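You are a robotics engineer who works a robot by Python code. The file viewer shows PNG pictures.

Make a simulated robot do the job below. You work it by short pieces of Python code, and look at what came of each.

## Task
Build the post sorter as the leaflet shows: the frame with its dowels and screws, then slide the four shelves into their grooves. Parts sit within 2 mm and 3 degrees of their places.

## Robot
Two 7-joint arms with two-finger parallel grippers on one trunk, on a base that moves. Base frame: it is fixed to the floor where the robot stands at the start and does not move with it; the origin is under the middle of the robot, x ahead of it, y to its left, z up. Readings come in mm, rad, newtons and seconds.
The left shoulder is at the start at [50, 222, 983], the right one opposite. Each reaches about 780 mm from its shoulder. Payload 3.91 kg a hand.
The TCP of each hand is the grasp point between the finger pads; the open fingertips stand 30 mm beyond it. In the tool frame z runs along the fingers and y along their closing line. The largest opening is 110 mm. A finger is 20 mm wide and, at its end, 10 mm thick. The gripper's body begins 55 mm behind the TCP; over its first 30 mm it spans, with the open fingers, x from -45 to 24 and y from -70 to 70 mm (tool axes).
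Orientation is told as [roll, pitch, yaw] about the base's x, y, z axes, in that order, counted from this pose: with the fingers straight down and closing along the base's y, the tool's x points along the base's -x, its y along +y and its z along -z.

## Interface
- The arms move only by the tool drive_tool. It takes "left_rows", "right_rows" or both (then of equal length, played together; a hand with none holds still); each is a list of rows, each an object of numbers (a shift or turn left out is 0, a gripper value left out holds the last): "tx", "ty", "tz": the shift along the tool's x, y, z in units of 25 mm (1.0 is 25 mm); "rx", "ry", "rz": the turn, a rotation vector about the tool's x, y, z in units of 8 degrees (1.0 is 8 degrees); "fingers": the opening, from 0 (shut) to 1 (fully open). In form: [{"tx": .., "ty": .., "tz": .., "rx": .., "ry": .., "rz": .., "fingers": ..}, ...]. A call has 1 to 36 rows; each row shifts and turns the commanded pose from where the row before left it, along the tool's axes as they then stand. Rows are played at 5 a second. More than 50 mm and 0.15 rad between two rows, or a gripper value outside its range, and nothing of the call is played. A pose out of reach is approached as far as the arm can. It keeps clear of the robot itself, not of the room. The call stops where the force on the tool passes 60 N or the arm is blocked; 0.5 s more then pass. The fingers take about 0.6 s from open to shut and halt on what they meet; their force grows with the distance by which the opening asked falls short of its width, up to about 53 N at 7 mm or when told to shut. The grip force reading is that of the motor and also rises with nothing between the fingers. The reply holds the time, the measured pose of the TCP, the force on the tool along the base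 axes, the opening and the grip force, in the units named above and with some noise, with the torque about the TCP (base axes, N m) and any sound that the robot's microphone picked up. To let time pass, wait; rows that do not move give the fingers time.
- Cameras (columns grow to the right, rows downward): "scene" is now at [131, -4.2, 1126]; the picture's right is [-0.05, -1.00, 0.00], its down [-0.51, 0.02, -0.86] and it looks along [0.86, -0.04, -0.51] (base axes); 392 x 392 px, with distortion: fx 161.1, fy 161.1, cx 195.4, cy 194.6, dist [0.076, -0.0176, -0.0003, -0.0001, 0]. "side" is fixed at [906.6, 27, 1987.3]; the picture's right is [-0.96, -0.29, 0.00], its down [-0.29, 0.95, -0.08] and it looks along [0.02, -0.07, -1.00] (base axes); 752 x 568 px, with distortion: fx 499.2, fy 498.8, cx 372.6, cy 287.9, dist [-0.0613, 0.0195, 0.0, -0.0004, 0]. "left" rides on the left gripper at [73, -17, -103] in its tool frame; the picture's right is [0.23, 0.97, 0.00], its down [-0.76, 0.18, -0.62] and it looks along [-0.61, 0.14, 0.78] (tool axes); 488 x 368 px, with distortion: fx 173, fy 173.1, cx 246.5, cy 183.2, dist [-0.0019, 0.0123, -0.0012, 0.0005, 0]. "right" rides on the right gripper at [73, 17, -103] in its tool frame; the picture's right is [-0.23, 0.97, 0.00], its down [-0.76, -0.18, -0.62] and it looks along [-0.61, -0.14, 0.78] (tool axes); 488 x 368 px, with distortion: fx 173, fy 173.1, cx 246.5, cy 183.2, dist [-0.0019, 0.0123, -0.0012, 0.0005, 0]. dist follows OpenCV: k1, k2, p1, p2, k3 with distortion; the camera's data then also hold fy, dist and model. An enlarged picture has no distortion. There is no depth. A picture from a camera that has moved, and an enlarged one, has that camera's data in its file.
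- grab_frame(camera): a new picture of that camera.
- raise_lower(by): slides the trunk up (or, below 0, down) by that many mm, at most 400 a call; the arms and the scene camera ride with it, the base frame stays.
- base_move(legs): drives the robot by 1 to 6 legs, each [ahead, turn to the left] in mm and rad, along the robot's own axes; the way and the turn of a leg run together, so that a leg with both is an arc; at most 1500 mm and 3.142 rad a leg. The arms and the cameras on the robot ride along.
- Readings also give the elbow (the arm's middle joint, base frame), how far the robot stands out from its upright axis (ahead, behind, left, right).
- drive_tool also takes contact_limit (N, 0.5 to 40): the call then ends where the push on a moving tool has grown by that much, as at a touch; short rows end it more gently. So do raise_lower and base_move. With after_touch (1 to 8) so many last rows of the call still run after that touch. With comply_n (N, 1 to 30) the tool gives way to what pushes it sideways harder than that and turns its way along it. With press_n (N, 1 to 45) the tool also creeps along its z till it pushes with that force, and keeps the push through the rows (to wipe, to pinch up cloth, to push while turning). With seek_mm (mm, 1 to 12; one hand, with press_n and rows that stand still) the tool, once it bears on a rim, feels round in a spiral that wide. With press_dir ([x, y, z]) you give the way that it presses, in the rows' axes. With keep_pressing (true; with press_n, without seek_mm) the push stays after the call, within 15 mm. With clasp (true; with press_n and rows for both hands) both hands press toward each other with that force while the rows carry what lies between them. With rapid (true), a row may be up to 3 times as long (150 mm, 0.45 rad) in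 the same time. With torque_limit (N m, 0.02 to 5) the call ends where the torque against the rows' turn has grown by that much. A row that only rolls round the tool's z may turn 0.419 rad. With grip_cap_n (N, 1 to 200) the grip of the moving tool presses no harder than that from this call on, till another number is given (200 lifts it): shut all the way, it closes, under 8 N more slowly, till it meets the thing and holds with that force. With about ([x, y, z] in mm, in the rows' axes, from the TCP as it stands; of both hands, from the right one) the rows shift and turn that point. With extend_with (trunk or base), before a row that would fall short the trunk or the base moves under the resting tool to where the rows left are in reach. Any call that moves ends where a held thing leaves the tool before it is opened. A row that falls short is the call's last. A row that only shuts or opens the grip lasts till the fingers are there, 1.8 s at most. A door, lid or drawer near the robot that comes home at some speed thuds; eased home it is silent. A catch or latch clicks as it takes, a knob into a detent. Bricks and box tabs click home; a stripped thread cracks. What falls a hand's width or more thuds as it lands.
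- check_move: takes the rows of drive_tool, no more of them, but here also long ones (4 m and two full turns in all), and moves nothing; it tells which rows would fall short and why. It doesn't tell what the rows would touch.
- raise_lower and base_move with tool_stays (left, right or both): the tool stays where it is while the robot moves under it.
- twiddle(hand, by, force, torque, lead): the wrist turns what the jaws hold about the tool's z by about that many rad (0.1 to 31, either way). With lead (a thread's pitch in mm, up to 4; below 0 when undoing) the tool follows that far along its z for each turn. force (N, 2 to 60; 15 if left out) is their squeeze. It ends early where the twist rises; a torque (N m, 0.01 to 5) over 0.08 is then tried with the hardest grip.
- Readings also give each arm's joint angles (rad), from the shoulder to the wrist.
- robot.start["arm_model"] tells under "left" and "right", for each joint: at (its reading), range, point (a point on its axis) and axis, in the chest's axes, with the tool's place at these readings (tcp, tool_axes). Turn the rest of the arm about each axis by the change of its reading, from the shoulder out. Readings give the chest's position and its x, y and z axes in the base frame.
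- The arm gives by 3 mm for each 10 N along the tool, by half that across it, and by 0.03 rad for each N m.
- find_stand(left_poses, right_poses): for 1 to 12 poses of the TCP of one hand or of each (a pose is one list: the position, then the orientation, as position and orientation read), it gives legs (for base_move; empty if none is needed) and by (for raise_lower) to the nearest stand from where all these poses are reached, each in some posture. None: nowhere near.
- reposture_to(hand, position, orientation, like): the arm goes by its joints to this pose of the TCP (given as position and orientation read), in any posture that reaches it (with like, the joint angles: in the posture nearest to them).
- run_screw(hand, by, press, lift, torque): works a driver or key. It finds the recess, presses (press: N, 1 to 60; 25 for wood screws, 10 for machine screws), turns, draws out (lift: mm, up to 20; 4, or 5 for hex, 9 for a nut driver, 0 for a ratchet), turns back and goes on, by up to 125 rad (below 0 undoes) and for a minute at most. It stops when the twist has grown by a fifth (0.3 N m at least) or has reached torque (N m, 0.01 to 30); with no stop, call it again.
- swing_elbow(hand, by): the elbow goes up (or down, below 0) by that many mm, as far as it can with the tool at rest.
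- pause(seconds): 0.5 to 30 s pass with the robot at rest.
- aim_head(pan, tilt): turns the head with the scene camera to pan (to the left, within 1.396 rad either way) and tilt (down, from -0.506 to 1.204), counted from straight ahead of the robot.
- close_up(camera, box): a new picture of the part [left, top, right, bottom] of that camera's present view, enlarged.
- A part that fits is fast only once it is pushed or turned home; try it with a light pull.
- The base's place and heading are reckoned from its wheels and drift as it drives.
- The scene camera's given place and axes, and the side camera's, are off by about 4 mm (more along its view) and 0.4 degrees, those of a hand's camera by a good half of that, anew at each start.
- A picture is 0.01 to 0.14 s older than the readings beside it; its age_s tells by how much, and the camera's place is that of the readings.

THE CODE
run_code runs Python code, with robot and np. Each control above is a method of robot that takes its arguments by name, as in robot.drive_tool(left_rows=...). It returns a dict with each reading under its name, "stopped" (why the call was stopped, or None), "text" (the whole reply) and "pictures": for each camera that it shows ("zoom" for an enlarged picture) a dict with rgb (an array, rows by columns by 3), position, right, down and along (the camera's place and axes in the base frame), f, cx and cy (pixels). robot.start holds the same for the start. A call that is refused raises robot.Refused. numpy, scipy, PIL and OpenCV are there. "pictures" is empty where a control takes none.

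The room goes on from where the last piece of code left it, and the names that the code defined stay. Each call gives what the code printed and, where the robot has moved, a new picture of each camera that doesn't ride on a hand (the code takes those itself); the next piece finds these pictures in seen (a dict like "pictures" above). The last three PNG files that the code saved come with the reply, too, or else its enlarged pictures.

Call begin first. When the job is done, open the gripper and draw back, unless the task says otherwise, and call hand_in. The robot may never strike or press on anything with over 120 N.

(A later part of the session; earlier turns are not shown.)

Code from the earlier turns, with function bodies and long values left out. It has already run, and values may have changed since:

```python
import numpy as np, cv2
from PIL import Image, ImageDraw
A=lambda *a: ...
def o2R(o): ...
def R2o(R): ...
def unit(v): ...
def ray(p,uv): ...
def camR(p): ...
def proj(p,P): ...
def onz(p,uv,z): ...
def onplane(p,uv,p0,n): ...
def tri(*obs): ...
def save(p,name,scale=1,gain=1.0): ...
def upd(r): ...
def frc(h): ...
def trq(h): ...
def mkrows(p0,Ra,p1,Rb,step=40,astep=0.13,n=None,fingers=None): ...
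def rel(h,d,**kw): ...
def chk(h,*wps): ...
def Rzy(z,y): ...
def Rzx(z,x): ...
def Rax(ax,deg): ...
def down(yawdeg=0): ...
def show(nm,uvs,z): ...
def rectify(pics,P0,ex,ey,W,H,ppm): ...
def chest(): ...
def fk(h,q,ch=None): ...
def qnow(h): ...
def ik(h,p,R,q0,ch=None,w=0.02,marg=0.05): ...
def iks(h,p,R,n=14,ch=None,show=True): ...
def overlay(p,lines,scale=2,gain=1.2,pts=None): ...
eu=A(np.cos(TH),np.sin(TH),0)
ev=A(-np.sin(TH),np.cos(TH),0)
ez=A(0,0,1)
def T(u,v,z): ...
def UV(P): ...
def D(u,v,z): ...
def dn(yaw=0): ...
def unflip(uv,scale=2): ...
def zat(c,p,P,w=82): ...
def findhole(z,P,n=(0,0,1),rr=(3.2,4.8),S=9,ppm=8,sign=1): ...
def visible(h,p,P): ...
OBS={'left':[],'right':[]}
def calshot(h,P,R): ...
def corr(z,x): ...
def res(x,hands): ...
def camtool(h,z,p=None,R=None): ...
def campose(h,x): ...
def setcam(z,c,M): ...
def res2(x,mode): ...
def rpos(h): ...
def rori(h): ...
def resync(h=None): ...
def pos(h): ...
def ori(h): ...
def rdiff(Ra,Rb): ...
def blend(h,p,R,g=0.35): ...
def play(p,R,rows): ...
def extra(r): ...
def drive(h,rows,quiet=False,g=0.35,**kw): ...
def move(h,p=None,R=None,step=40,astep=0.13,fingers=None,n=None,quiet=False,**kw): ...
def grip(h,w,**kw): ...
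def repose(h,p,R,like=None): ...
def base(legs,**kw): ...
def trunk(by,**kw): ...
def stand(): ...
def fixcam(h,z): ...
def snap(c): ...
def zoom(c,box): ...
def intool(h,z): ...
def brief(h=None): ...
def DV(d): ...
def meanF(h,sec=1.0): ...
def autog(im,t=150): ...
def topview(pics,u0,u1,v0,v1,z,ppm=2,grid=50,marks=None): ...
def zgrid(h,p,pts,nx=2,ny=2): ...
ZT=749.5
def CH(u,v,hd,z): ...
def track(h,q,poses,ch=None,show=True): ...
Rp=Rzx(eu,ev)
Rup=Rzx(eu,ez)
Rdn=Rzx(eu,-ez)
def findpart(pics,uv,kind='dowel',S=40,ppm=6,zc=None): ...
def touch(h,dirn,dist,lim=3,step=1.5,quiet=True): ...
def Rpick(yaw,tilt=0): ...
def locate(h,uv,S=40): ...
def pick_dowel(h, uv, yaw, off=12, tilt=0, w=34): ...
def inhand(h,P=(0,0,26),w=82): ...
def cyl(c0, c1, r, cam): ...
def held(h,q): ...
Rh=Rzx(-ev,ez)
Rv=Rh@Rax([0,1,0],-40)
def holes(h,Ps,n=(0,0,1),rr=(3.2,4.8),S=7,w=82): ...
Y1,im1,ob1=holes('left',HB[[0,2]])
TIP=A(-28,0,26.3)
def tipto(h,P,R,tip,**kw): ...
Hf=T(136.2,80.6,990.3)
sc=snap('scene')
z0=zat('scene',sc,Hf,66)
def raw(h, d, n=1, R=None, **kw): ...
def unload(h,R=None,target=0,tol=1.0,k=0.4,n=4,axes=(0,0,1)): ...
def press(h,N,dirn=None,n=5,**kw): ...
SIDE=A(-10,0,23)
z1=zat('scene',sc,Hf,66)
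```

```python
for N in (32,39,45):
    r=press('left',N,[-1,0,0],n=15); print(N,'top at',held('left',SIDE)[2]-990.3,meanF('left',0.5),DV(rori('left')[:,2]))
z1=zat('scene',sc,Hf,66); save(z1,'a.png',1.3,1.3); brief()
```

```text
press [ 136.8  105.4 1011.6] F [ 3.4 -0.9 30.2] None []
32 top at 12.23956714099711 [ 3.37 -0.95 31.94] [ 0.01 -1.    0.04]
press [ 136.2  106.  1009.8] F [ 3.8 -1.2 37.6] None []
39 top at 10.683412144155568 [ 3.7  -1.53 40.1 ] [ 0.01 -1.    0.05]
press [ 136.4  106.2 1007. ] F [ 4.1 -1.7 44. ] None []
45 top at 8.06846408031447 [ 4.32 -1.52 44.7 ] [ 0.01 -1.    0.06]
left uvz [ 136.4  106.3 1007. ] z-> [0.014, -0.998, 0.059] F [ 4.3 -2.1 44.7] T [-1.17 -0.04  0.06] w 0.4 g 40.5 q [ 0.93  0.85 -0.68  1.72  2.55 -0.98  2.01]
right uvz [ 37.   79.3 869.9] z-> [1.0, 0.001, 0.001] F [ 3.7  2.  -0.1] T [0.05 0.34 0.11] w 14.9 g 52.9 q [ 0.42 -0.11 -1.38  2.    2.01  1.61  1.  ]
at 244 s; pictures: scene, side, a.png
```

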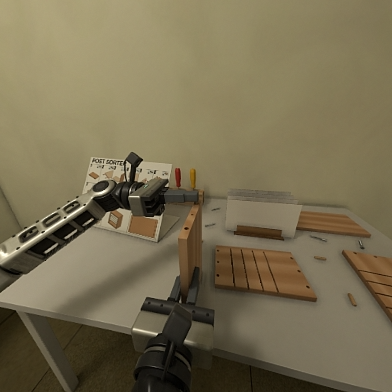

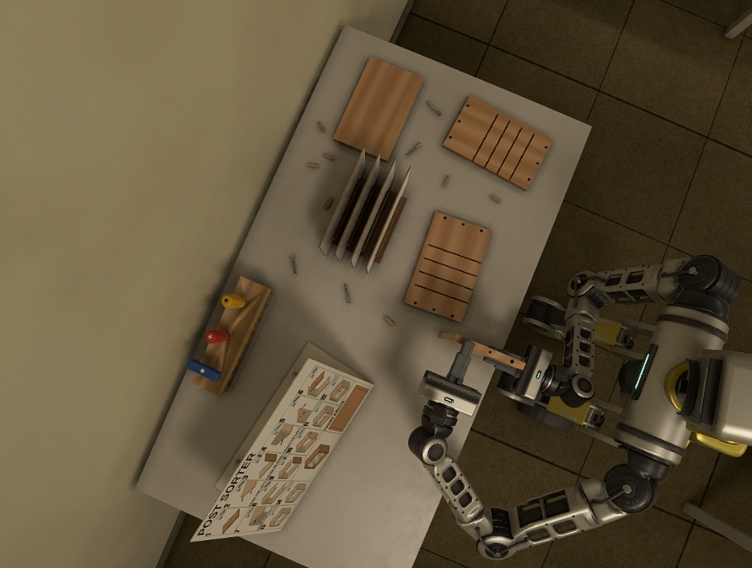

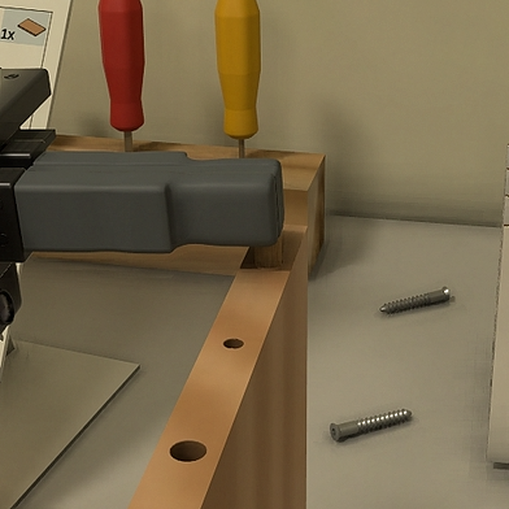

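```python
raw('left',ez*45,5,Rh); resync('left'); move('left',T(100,150,1005),Rh)
def sideview(pics,P,ex,W=40,H=40,ppm=10,grid=5):
    ex=unit(ex); im=Image.fromarray(autog(rectify(pics,np.array(P)-ex*W/2+ez*H*0.75,ex,-ez,W,H,ppm))); d=ImageDraw.Draw(im)
    for k in np.arange(-H*0.25,H*0.75+.1,grid):
        y=(H*0.75-k)*ppm; d.line([0,y,25,y],fill='cyan'); d.line([W*ppm-25,y,W*ppm,y],fill='cyan'); d.line([W*ppm/2-4,y,W*ppm/2+4,y],fill='cyan'); d.text((28,y-5),'%g'%k,fill='yellow')
    return np.array(im)
def viewat(c,P,w=82,**kw):
    p=snap(c); z=zat(c,p,P+ez*8,w); d=P-np.array(z['position']); return sideview([z],P,np.cross(d,ez),**kw)
save(np.hstack([viewat('left',Hf),viewat('scene',Hf,66)]),'a.png')
```

```text
at 247 s; pictures: scene, side, a.png
```

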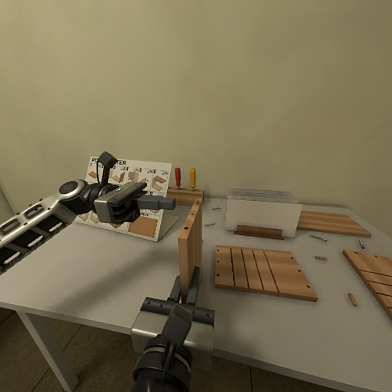

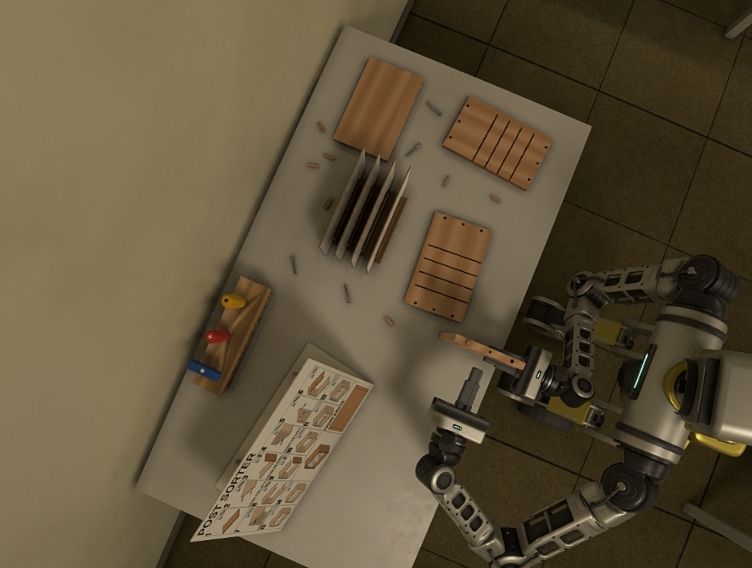

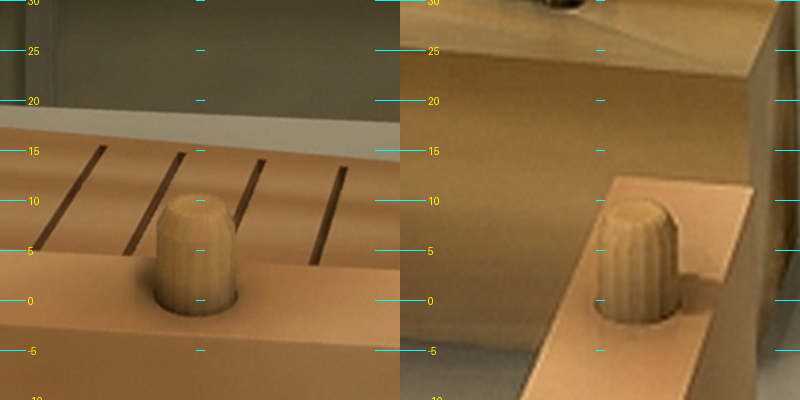

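```python
def depthview(z,P,depths):
    im=rectify([z],P+D(7,7,0),-ev,-eu,14,14,30); im=np.clip((im/255.)**0.6*400,0,255).astype(np.uint8); im=Image.fromarray(im); d=ImageDraw.Draw(im)
    t=np.linspace(0,2*np.pi,60)
    for dep,col in zip(depths,['lime','cyan','red','yellow']):
        Q=onz(z,proj(z,[P+D(4*np.cos(a),4*np.sin(a),-dep) for a in t]),P[2]); q=UV(Q)-UV(P)
        d.point([((7-b[1])*30,(7-b[0])*30) for b in q],fill=col)
    return np.array(im)
z,uv=ob1[1]; ims=[depthview(z,onz(z,uv,990.3),[0,18,21,24])]
best=sorted([(ray(z,uv)[2],k) for k,(i,z,uv,_,_,_) in enumerate(OBS['right']) if i not in(1,4) and ray(z,uv)[2]>-0.97])
for _,k in best[:2]:
    i,z,uv,_,_,_=OBS['right'][k]; ims.append(depthview(z,onz(z,uv,764.3),[0,9,11,13]))
save(np.hstack(ims),'a.png')
```

```text
at 247 s; pictures: a.png
```

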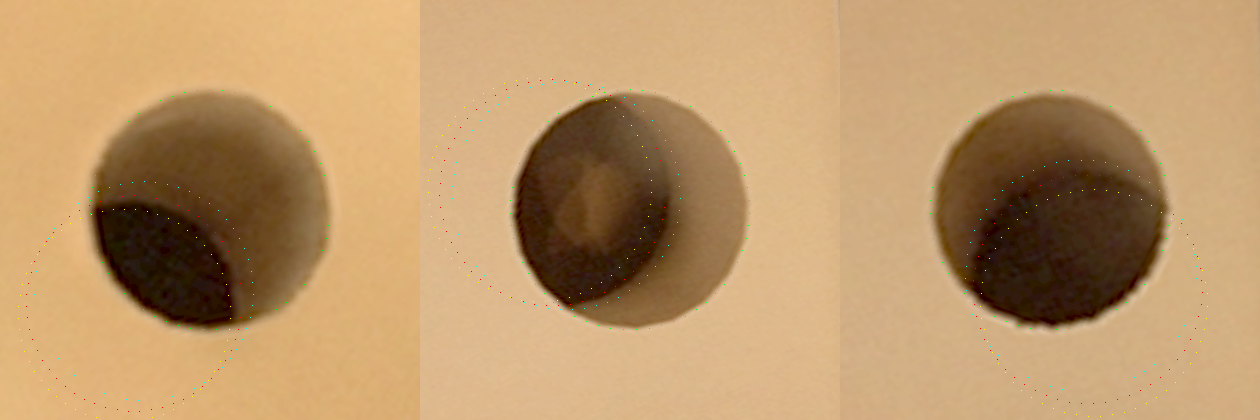

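```python
move('left',T(88,220,1060),Rv); move('left',T(80,280,1040),dn(80)); move('left',T(120,260,950),dn(10))
move('right',T(36,80,900),Rup); resync('right'); move('right',T(36,0,905),Rup)
move('left',T(250,130,860),dn(-19)); brief('left')
o=pick_dowel('left',(292,96),-19)
z=inhand('left',(-12,0,26)); overlay(z,cyl((2,0,26.3),(-28,0,26.3),4,z['position']),scale=1,gain=1.8).transpose(Image.ROTATE_180).save('a.png')
```

```text
left uvz [250.1 129.  859.1] z-> [0.0, -0.005, -1.0] F [ 0.3 -0.1  0.2] T [0.01 0.   0.02] w 0.4 g 39.8 q [ 1.73  0.34 -1.68  1.03  1.73 -1.59  0.36]
dowel [292.63  96.1 ] -18.654671843627437 (np.float64(32.6), np.float64(8.3))
dowel [290.62  95.93] -18.13203078121357 (np.float64(33.1), np.float64(8.5))
touch True [280.39 102.44 780.4 ]
w 5.9 F [0.  0.9 0. ]
w 5.9
at 263 s; pictures: scene, side, a.png
```

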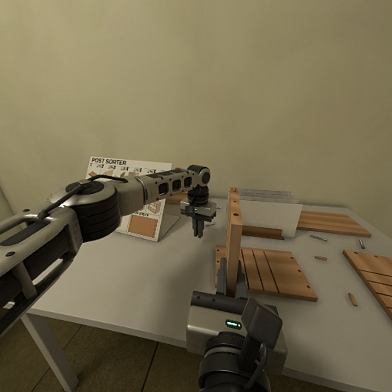

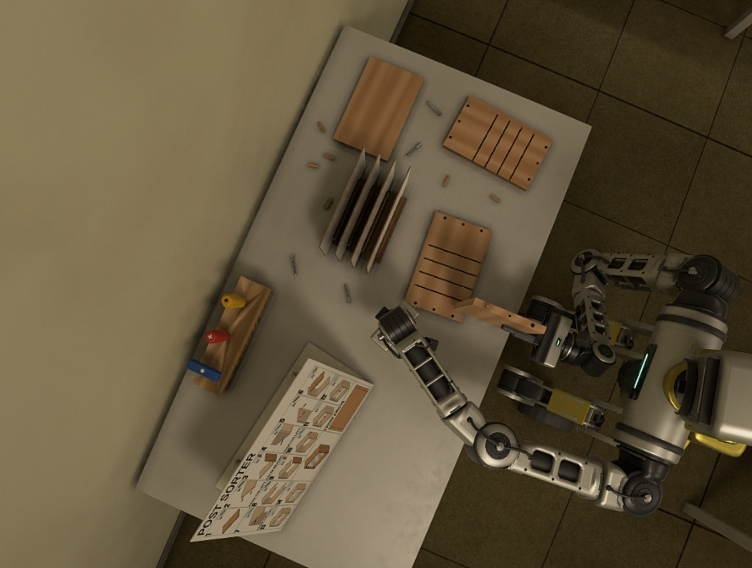

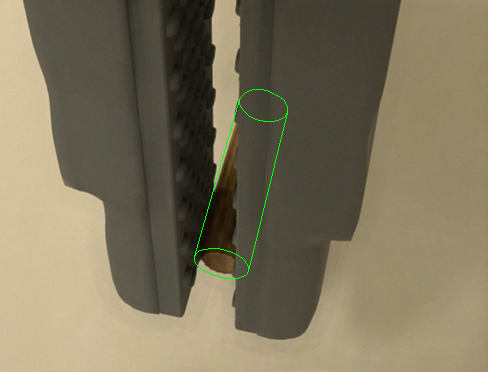

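```python
move('left',T(200,200,900),dn(0)); move('left',T(80,300,1030),dn(30)); move('left',T(80,280,1040),dn(80)); move('left',T(88,200,1060),Rv)
move('right',T(36,80,900),Rup); move('right',T(36,80,875),Rup); print(touch('right',-ez,12,lim=4)); raw('right',-ez*1.0); print(meanF('right'))
HB=held('right',[(120,0,52-48),(120,0,52),(120,0,52+48)]); HB[:,2]=990.3; print(UV(HB))
move('left',T(10,80,1050),Rv)
Y1,im1,ob1=holes('left',HB[[0]])
move('left',T(15,140,1025),Rh)
Y2,im2,ob2=holes('left',HB[[0]])
Hn,e=tri(ob1[0],ob2[0]); print(UV(Hn),e)
def start_dowel(h,Hl,R,tip=TIP,back=None):
    b=unit(-R[:,2]*A(1,1,0))
    tipto(h,Hl+ez*8+b*20,R,tip); tipto(h,Hl+ez*3.5,R,tip,step=10)
    touch(h,-ez,14,lim=4,step=1.0); d=Hl[2]-held(h,tip)[2]; print('depth %.1f'%d,meanF(h,0.5)); return d
if max(e)<1 and abs(Hn[2]-990.3)<2:
    d=start_dowel('left',Hn,Rh)
sc=snap('scene'); z1=zat('scene',sc,Hn,66); save(z1,'a.png',1.2,1.3)
```

```text
True
[0.22 0.34 0.07]
[[ 40.39  80.81 990.3 ]
 [ 88.39  80.82 990.3 ]
 [136.39  80.82 990.3 ]]
  hole [ 38.72  79.99 990.3 ] r 3.97 sc 1.00
  hole [ 38.87  83.03 990.3 ] r 3.89 sc 1.00
[ 38.93  79.59 987.95] [0.07, 0.07]
at 278 s; pictures: scene, side, a.png
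```

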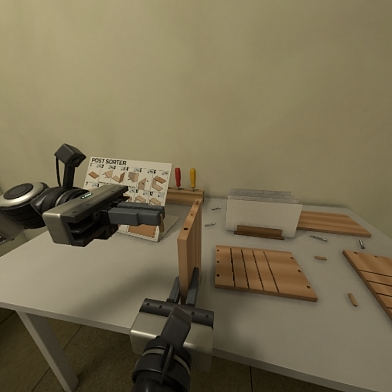

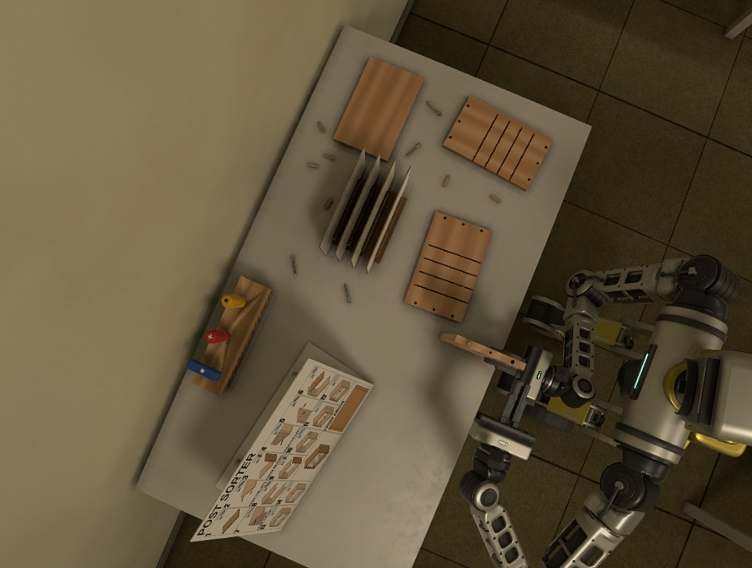

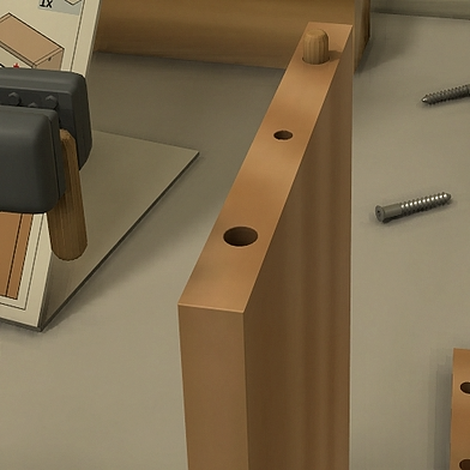

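```python
Hn=T(39.0,79.8,989.3)
d=start_dowel('left',Hn,Rh)
z1=zat('scene',sc,Hn,66); save(z1,'a.png',1.2,1.3)
```

```text
depth 3.3 [0.07 1.32 0.09]
at 282 s; pictures: scene, side, a.png
```

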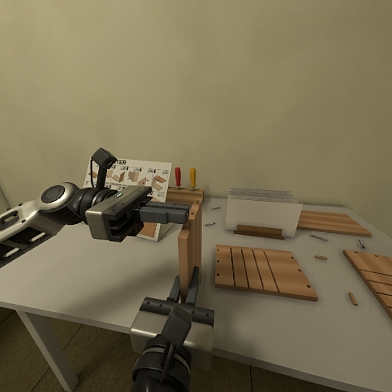

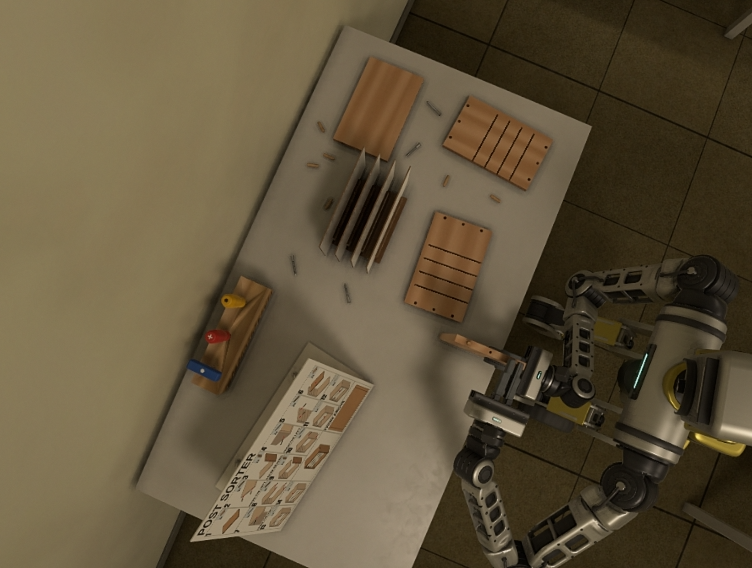

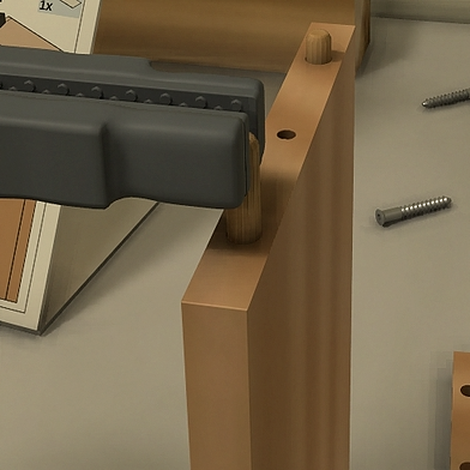

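```python
def finish_dowel(h,Hl,R,N=45,out=22,pre=12):
    F=meanF(h,0.5); raw(h,D(F[0],F[1],0)*0.5,R=R)
    raw(h,-ez*pre,6,R); F=meanF(h,0.5); print('depth %.1f'%(Hl[2]-held(h,TIP)[2]),F)
    ax=held(h,(-14,0,26.3))
    unload(h,R); grip(h,24); resync(h); rel(h,ez*25); grip(h,0); resync(h)
    P=A(ax[0],ax[1],Hl[2]); tipto(h,P+ez*(out+6),R,SIDE); touch(h,-ez,14,lim=3); print('top at',held(h,SIDE)[2]-Hl[2])
    press(h,min(N,30),-R.T@ez,n=10); press(h,N,-R.T@ez,n=15); print('top at',held(h,SIDE)[2]-Hl[2])
    raw(h,ez*45,5,R); resync(h)
finish_dowel('left',Hn,Rh)
move('left',T(88,160,1005),Rh)
save(np.hstack([viewat('left',Hn),viewat('left',Hn+eu*96)]),'a.png')
```

```text
depth 8.1 [ 0.07  0.31 12.63]
top at 22.17612238506308
press [  37.7  102.2 1014.5] F [-0.   0.9 22.2] None []
press [  37.7  103.7 1007.4] F [-1.5  0.6 41. ] None []
top at 9.341925232344352
at 300 s; pictures: scene, side, a.png
```

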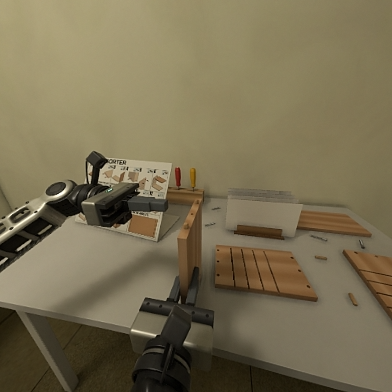

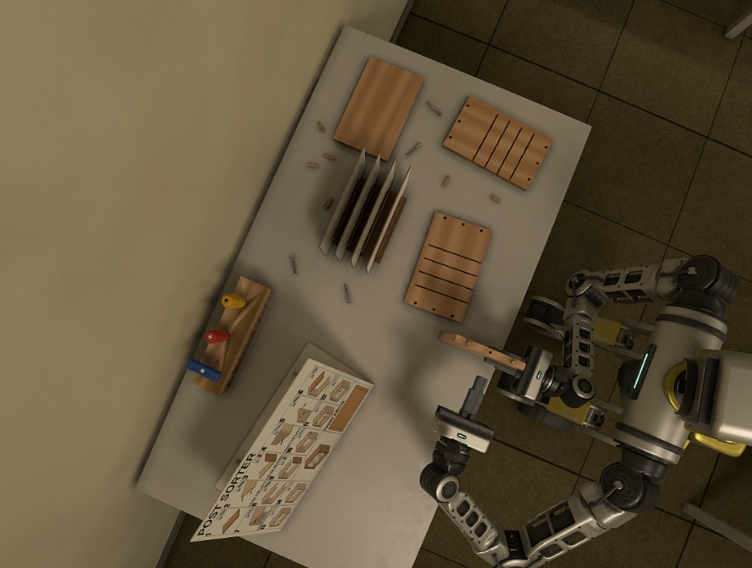

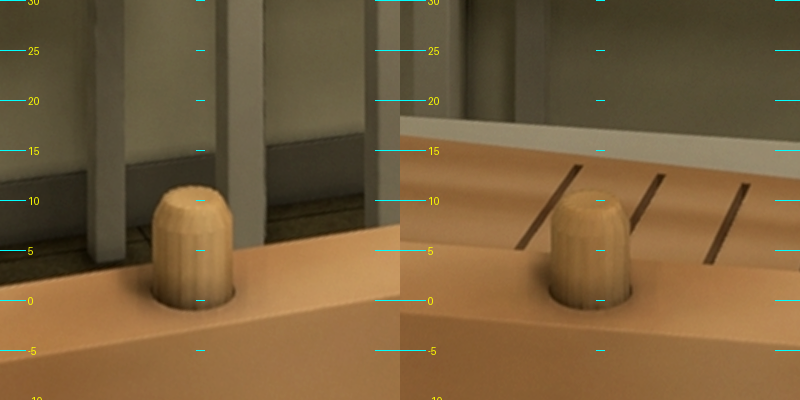

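```python
move('left',T(88,220,1060),Rv); move('left',T(80,300,1040),dn(80)); move('left',T(100,300,980),dn(0))
move('right',T(36,80,900),Rup); resync('right')
chk('right',(T(60,-100,920),Rup),(T(60,-150,920),Rp),(T(100,-195,930),Rdn),(T(163,-197,900),Rdn))
move('right',T(60,-100,920),Rup); move('right',T(60,-200,920),Rp); move('right',T(70,-300,930),Rdn); brief('right')
move('left',T(200,50,900),dn(-50)); move('left',T(215,-110,870),Rax(eu,-10)@dn(-80)); brief('left')
HA=np.array([T(262.3,-191,765.5),T(166.5,-196.8,765.5)])
Y1,im1,ob1=holes('left',HA); save(im1,'a.png')
```

```text
right hand would fall short: row 2, 3, 4, 5, 6, 7, 8, 9, 10 (row 2: joint 4 at its end (1 is at the shoulder); short by 29.0 mm and 0.0 rad; another posture of the arm reaches the last pose; with extend_with the robot looks for a place from which the rows are in reach)
  !err right [ 1.08 26.41 -0.4 ] 0.001
  !err right [ 13.43 123.08  -1.9 ] 1.511
  !err right [ 16.24 222.68 -13.4 ] 3.047
right uvz [ 61.3 -76.9 916.6] z-> [1.0, -0.012, 0.003] F [ 0.1 -0.8 -3.3] T [-0.03  0.15 -0.02] w 14.9 g 52.6 q [ 0.45  0.33 -1.1   2.51  2.31  1.59  0.77]
  !err left [1.44 3.55 1.7 ] 0.004
  !err left [ 6.36  7.22 -0.1 ] 0.06
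left uvz [ 220.5 -102.1  869.9] z-> [-0.012, -0.222, -0.975] F [ 1.  28.8  3.9] T [-1.87  0.24 -1.48] w 0.0 g 40.1 q [ 1.68 -0.2  -1.54  0.62  1.78 -1.51 -0.59]
  hole [ 268.43 -187.37  765.5 ] r 3.11 sc 0.25
  hole [ 167.01 -199.79  765.5 ] r 3.85 sc 1.00
at 312 s; pictures: scene, side, a.png
```

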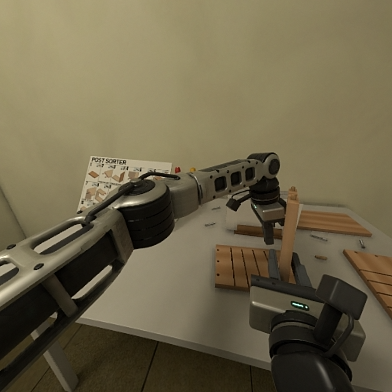

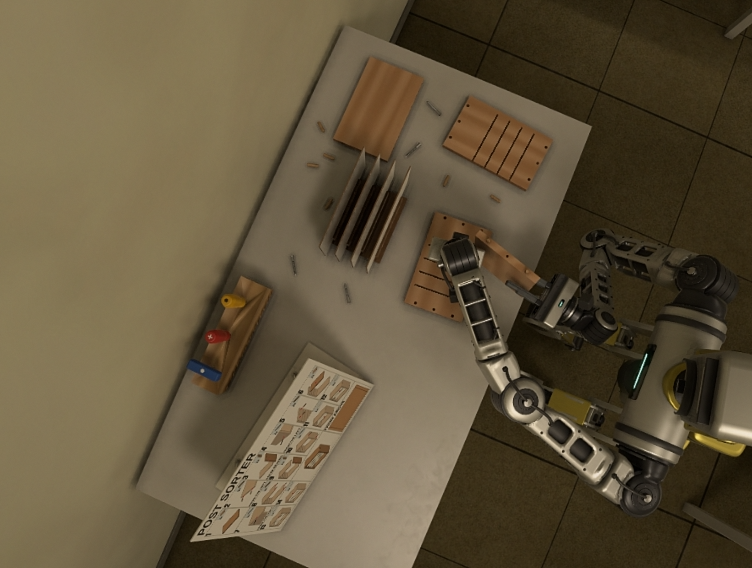

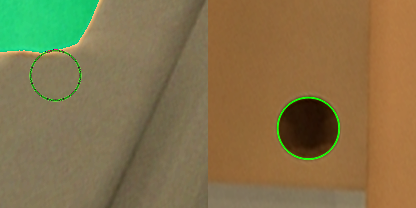

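```python
brief('right')
raw('left',D(-5,70,5),5); resync()
class Halt(Exception): pass
def move(h,p=None,R=None,step=40,astep=0.13,fingers=None,n=None,quiet=False,check=True,**kw):
    p=pos(h) if p is None else np.array(p,float); R=ori(h) if R is None else R
    rows=mkrows(pos(h),ori(h),p,R,step,astep,n,fingers)
    big=np.linalg.norm(p-pos(h))>25 or np.linalg.norm(rdiff(ori(h),R))>0.1
    if check and big and 'extend_with' not in kw:
        t=robot.check_move(**{h+'_rows':mkrows(pos(h),ori(h),p,R,max(step,40),0.13)[:36]})['text']
        if 'every row is in reach' not in t: raise Halt(h+' '+str(UV(p).round())+' '+t)
    r=drive(h,rows,quiet=quiet,**kw)
    e=rpos(h)-p; ea=np.linalg.norm(rdiff(rori(h),R))
    if r['stopped'] and not quiet: brief(h); raise Halt(r['stopped'])
    if not quiet and (np.linalg.norm(e)>3.8 or ea>0.025):
        print('  !err',h,DV(e),round(ea,3))
        if np.linalg.norm(e)>9 or ea>0.06: brief(h); raise Halt('off target')
    return r
move('left',T(190,100,900),dn(-70)); brief(); print(meanF('right'))
pl=snap('left'); pr=snap('right')
def boxlines(h,lo,hi,col='lime',F=None):
    F=(lambda q:held(h,q)) if F is None else F; L=[]
    c=[(x,y,z) for x in(lo[0],hi[0]) for y in(lo[1],hi[1]) for z in(lo[2],hi[2])]
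    for i in range(8):
        for j in range(i+1,8):
            if sum(a!=b for a,b in zip(c[i],c[j]))==1: L.append((F(np.linspace(c[i],c[j],8)),col,''))
    return L
L=boxlines('right',(-120,-8,-23),(120,8,127))
overlay(pr,L,scale=1.6).transpose(Image.ROTATE_180).save('a.png'); overlay(snap('scene'),L,scale=2).save('b.png')
```

```text
right uvz [ 62.6 -89.9 915.1] z-> [0.99, -0.139, -0.017] F [ -0.3 -30.2  -8. ] T [ 0.61  0.64 -3.2 ] w 23.8 g 53.1 q [ 0.45  0.27 -1.09  2.48  2.22  1.7   0.75]
left uvz [189.1  99.4 901.6] z-> [0.002, 0.003, -1.0] F [-0.1 -0.3  0.1] T [ 0.05 -0.    0.02] w 0.0 g 40.2 q [ 1.84  0.41 -1.66  1.35  1.8  -1.64 -0.28]
right uvz [ 60.7 -78.4 918.1] z-> [1.0, -0.012, 0.003] F [-0.4 -0.9 -3.4] T [0.03 0.22 0.01] w 14.8 g 52.9 q [ 0.47  0.33 -1.11  2.51  2.31  1.6   0.77]
[ 0.14 -0.16 -4.05]
at 316 s; pictures: scene, side, a.png, b.png
```

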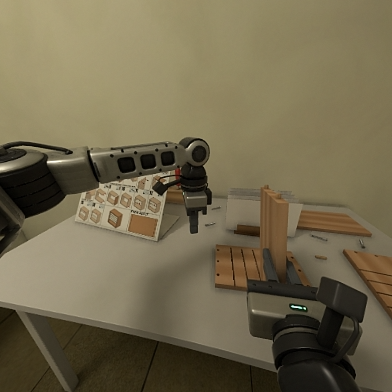

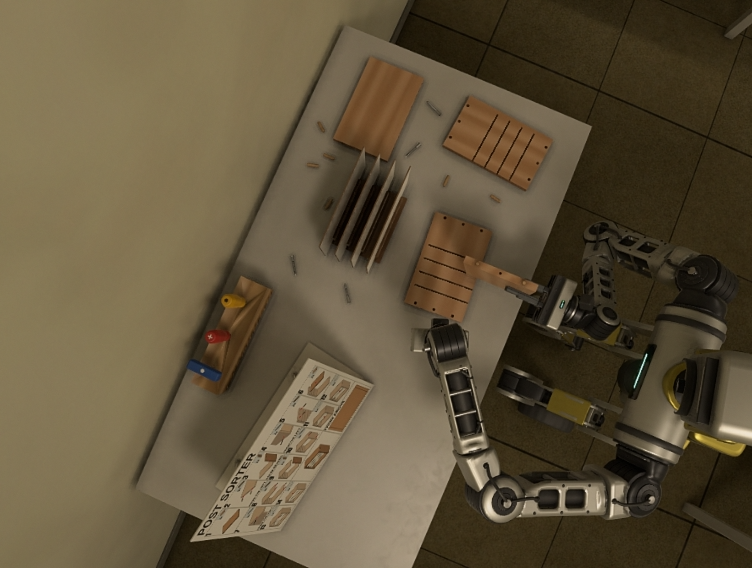

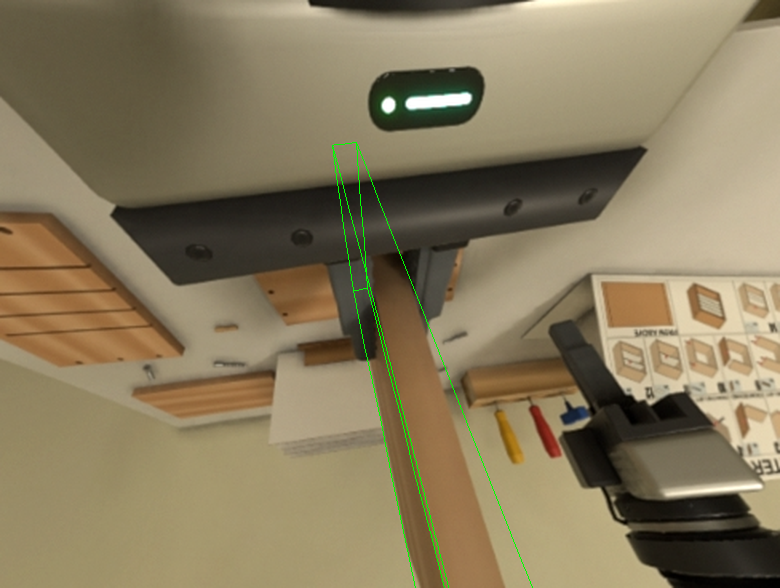

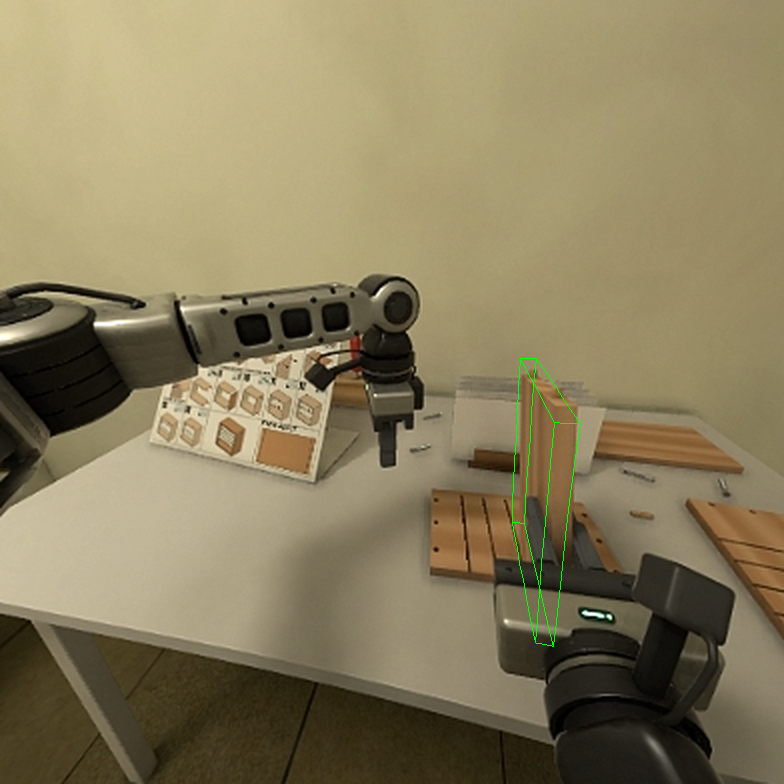

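```python
move('left',T(150,230,930),dn(-80)); move('left',T(130,150,930),Rzx(D(0,-1,-0.25),-ez)); brief('left')
def planeview(pics,P0,ex,ey,x0,x1,y0,y1,ppm=2.5,grid=50,marks=None):
    # picture right = ex, picture up = ey
    ex=np.array(ex);ey=np.array(ey)
    im=Image.fromarray(autog(rectify(pics,np.array(P0)+ex*x0+ey*y1,ex,-ey,x1-x0,y1-y0,ppm))); d=ImageDraw.Draw(im)
    X=lambda a,b:((a-x0)*ppm,(y1-b)*ppm)
    for b in np.arange(np.ceil(y0/grid)*grid,y1+.1,grid):
        d.text((1,X(0,b)[1]-5),'%g'%b,fill='yellow')
        for a in np.arange(np.ceil(x0/grid)*grid,x1+.1,grid):
            x,y=X(a,b); d.line([x-3,y,x+3,y],fill='cyan'); d.line([x,y-3,x,y+3],fill='cyan')
    for a in np.arange(np.ceil(x0/grid)*grid,x1+.1,grid): d.text((X(a,0)[0]-8,1),'%g'%a,fill='yellow')
    for m in (marks or []): d.line([X(*b) for b in m],fill='lime')
    return im
def rect(x0,x1,y0,y1): return [(x0,y0),(x1,y0),(x1,y1),(x0,y1),(x0,y0)]
def faceview(z0=-23):
    pl=snap('left'); zs=zgrid('left',pl,held('right',[(x,-8,z) for x in(-140,140) for z in (-40,160)]),2,2); R=ori('right')
    return planeview([pl]+zs,held('right',(0,-8,0)),R[:,2],R[:,0],-70,180,-150,150,marks=[rect(z0,z0+150,-120,120)])
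faceview().save('a.png')
```

```text
!err left [-3.7   1.19  1.3 ] 0.01
  !err left [ 3.9   0.71 -1.9 ] 0.006
left uvz [133.9 150.7 928.1] z-> [0.003, -0.971, -0.24] F [-0.   0.4  0.2] T [ 0.01 -0.02  0.02] w 0.0 g 40.5 q [ 1.24  1.09 -1.2   1.69  2.66 -1.04 -1.31]
at 320 s; pictures: scene, side, a.png
```

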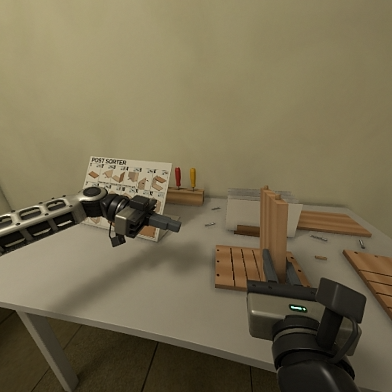

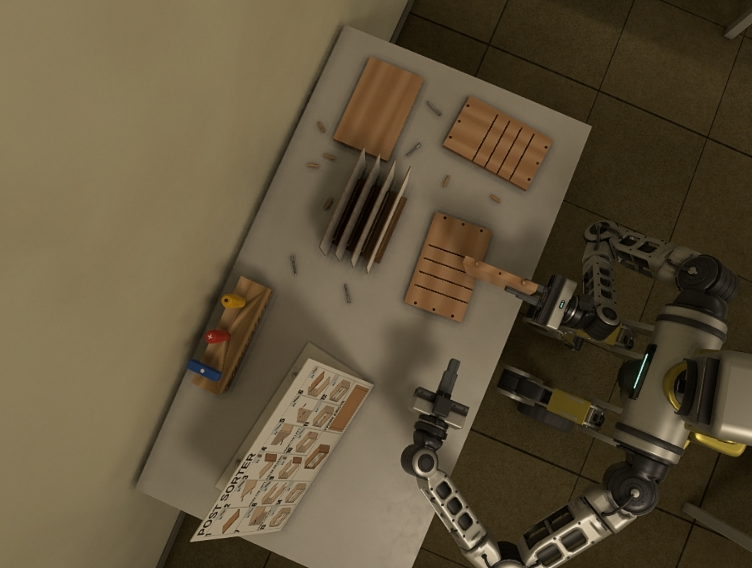

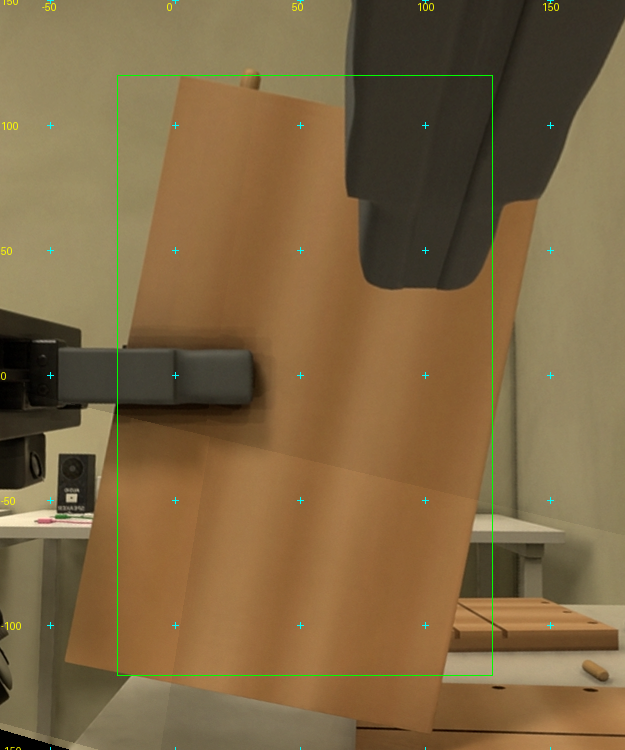

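```python
move('left',T(130,300,950),Rzx(D(0,-1,-0.25),-ez))
Rq=Rax(ev,-11.1)@Rup; print(DV(Rq@A(234,0,46)/238.5))
cor=A(-114,0,-44)
tipto('right',T(40,0,790),Rup,cor); tipto('right',T(35,80,790),Rq,cor); tipto('right',T(35,80,757),Rq,cor,step=10)
print(touch('right',-ez,14,lim=4)); print(UV(held('right',cor)),meanF('right')); 
raw('right',-ez*0.5); print(meanF('right'),DV(trq('right')))
c0=UV(held('right',cor))
grip('right',22); resync('right'); brief('right')
move('right',T(c0[0]+35,c0[1],ZT+120),Rup,step=4,astep=0.03,contact_limit=3)
grip('right',0); brief('right')
move('left',T(130,260,930),Rzx(D(0,-1,-0.25),-ez))
faceview(-35).save('a.png')
```

```text
[0. 0. 1.]
  !err right [-0.95  0.1  -4.04] 0.009
True
[ 35.78  78.56 750.21] [ 0.07  0.21 -3.29]
[ 0.2  -0.38 -0.53] [-0.04  0.15 -0.01]
right uvz [ 58.3  80.8 870.6] z-> [0.982, 0.002, 0.19] F [ 0.  -1.1  0.3] T [-0.01 -0.    0.  ] w 21.8 g 0.1 q [ 0.49 -0.05 -1.41  1.91  1.9   1.52  1.15]
right uvz [ 70.5  78.7 869.1] z-> [1.0, -0.004, 0.002] F [-0.4 -0.3  1. ] T [ 0.01 -0.01 -0.01] w 14.7 g 53.0 q [ 0.46 -0.1  -1.3   1.95  2.07  1.55  1.02]
at 334 s; pictures: scene, side, a.png
```

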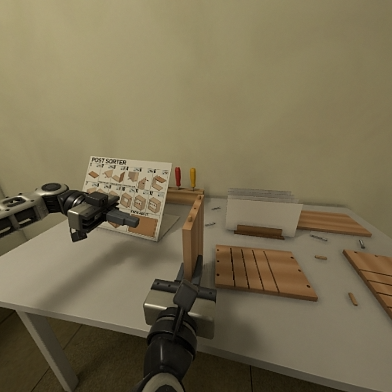

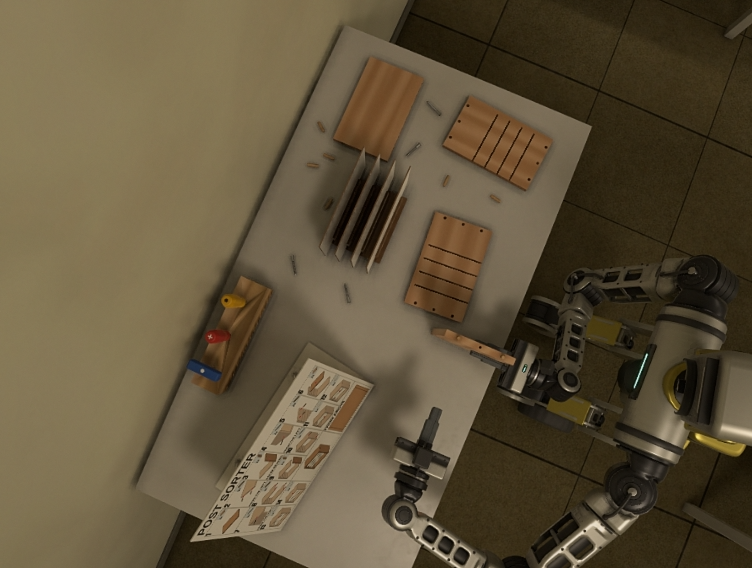

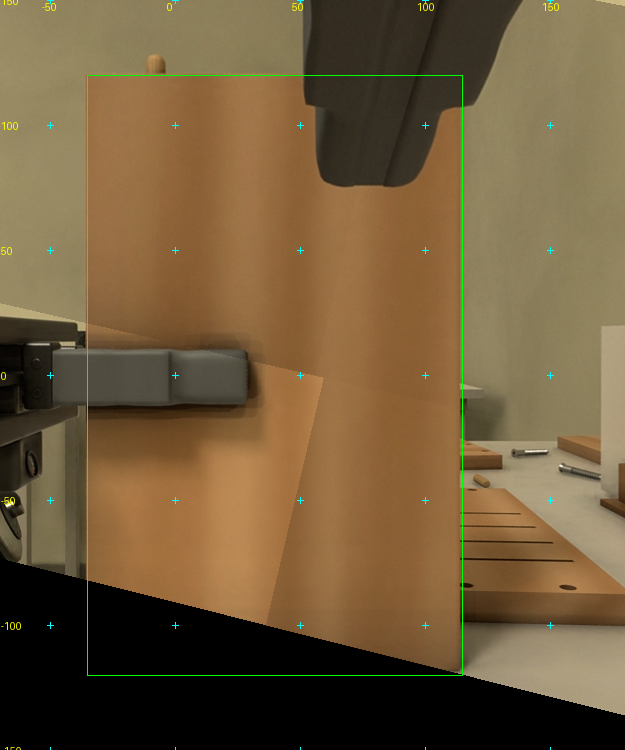

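```python
move('left',T(130,330,950),Rzx(D(0,-1,-0.25),-ez))
move('right',T(70,80,920),Rup); move('right',T(150,-100,935),Rup); move('right',T(150,-130,935),Rp); move('right',T(150,-160,935),Rdn); brief('right')
yawA=3.46; RA=Rax(ez,yawA)@Rdn; MID=A(129.5,0,40)
Ac=T(214.4,-194.5,765.5)
tipto('right',Ac+ez*6,RA,MID,step=15); brief('right'); print(meanF('right'))
move('left',T(170,100,900),Rzx(D(0,-1,-0.7),-ez)); move('left',T(200,-60,860),Rzx(D(0,-1,-0.7),-ez)); brief('left')
pl=snap('left'); save(pl['rgb'][::-1,::-1],'a.png',1.6)
```

```text
right uvz [ 148.8 -159.9  933. ] z-> [1.0, -0.001, 0.002] F [ 0.1  0.9 -4.8] T [-0.04  0.15 -0.03] w 14.7 g 53.0 q [ 1.19  0.89 -1.45  2.4   2.85  1.49 -1.62]
right uvz [ 174. -197.  902.] z-> [0.998, 0.056, 0.0] F [-0.   0.1 -4.4] T [-0.01  0.13 -0.01] w 14.7 g 52.6 q [ 1.13  1.06 -1.47  2.31  2.76  1.19 -1.5 ]
[ 0.13  0.23 -3.6 ]
left uvz [202.5 -57.4 861.2] z-> [-0.001, -0.82, -0.573] F [ 0.3  0.4 -0.5] T [-0.02 -0.04  0.04] w 0.0 g 40.4 q [ 1.4   0.39 -1.39  1.32  2.07 -0.92 -0.87]
at 349 s; pictures: scene, side, a.png
```

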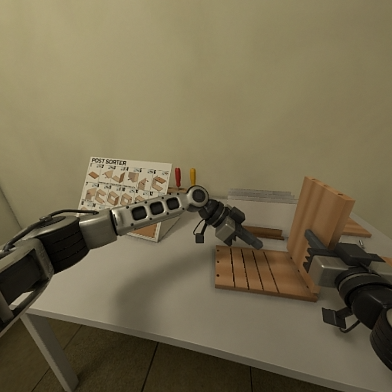

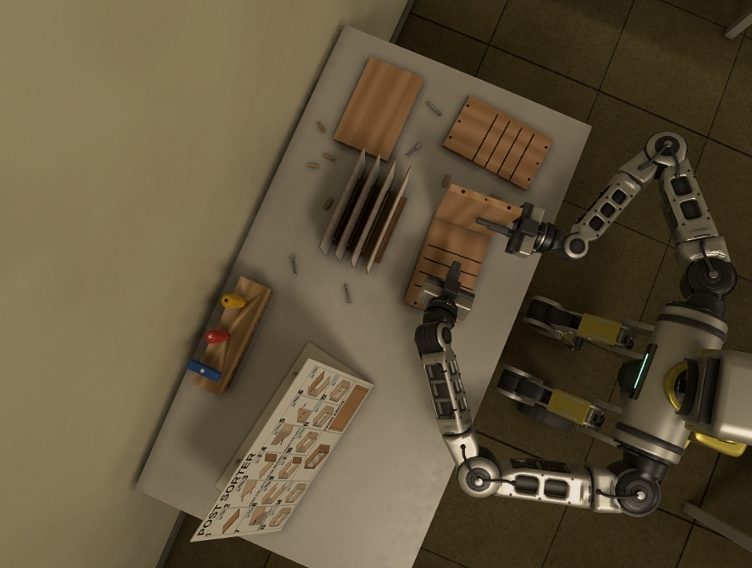

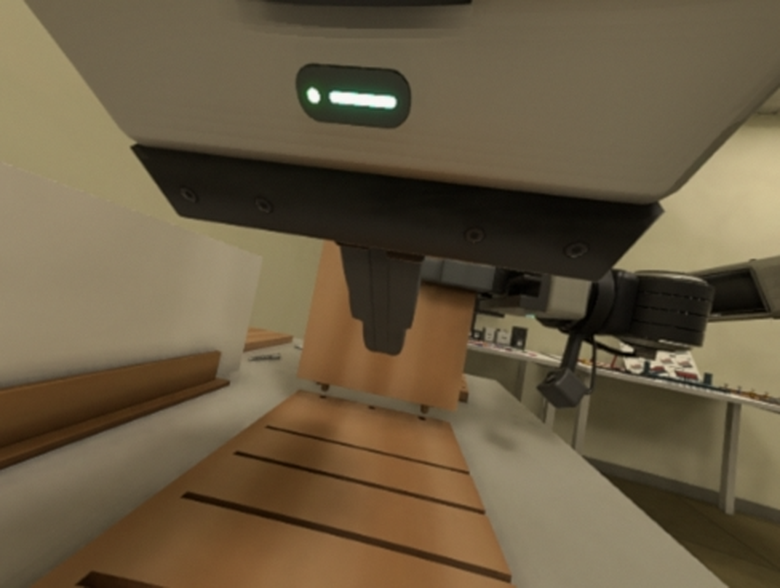

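```python
def offview(c,P,w=82,p=None,W=24,ppm=14):
    p=snap(c) if p is None else p; z=zat(c,p,P+ez*5,w); d=P-np.array(z['position']); ex=unit(np.cross(d,ez))
    im=planeview([z],P,ex,ez,-W/2,W/2,-6,18,ppm=ppm,grid=2); ImageDraw.Draw(im).text((30,15),c+' ex=%.2f,%.2f'%tuple(DV(ex)[:2]),fill='white'); return np.array(im)
dA=D(np.cos(np.radians(yawA)),np.sin(np.radians(yawA)),0); HA=[Ac-dA*48,Ac+dA*48]
upd(robot.aim_head(pan=-0.35,tilt=0.6))
save(np.vstack([np.hstack([offview('left',P) for P in HA]),np.hstack([offview('scene',P,66) for P in HA])]),'a.png',1.3)
```

```text
at 350 s; pictures: scene, side, a.png
```

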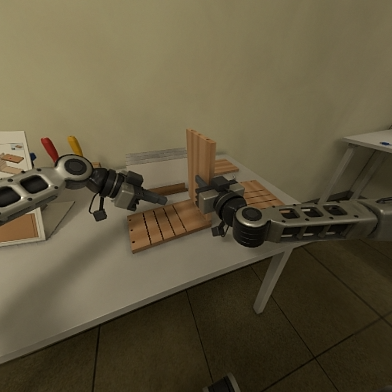

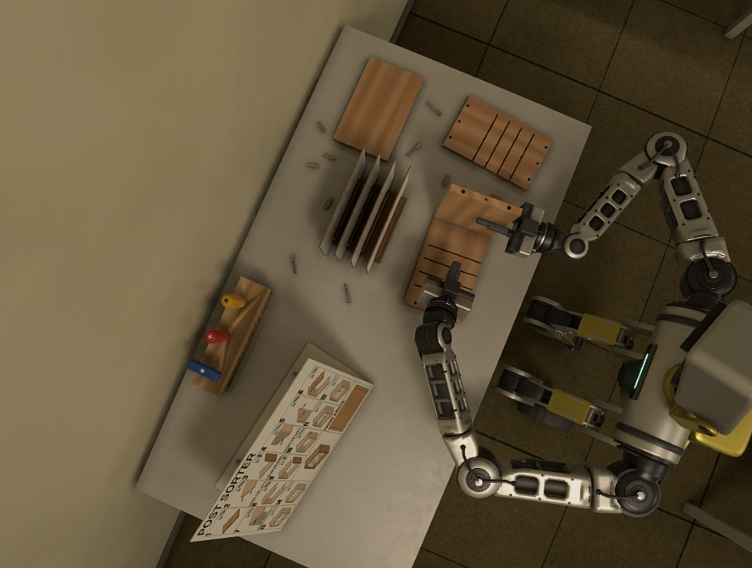

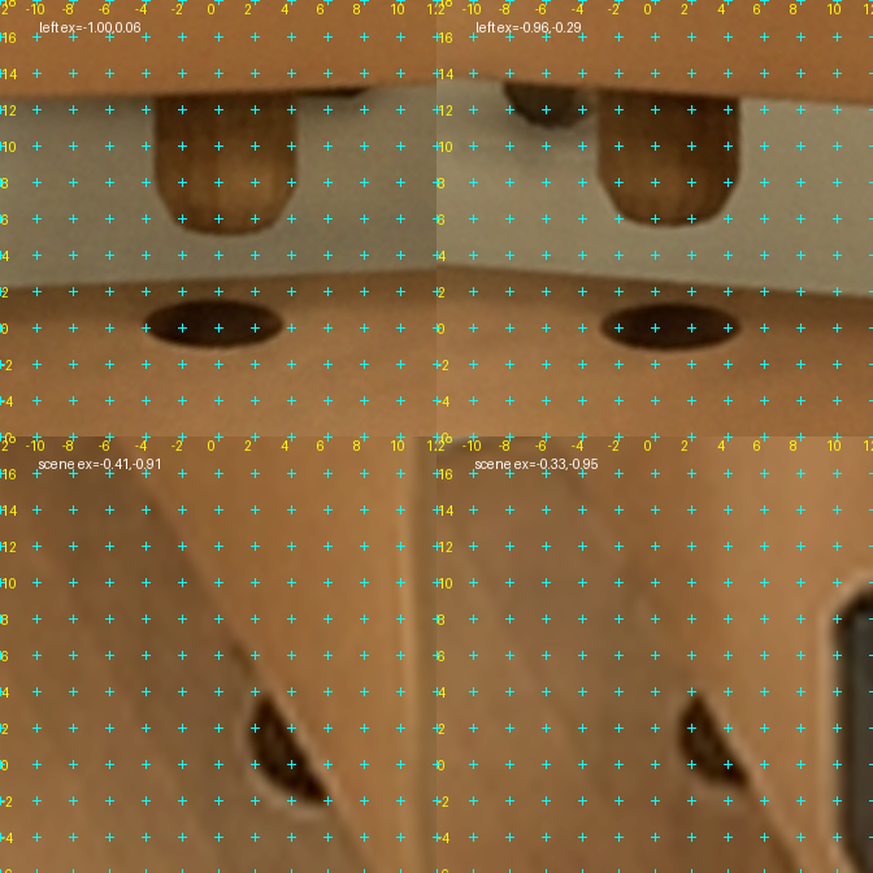

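```python
move('left',T(150,-20,860)); move('left',T(60,-45,850),Rax(ez,15)@Rzx(D(0,-1,-0.7),-ez)); brief('left')
save(np.hstack([offview('left',P) for P in HA]),'a.png',1.3)
```

```text
left uvz [ 58.9 -46.1 848.7] z-> [0.214, -0.79, -0.575] F [-0.8  0.   0. ] T [-0.01  0.01  0.  ] w 0.0 g 41.1 q [ 1.53  0.68 -1.67  2.16  1.18 -0.55  0.36]
at 352 s; pictures: scene, side, a.png
```

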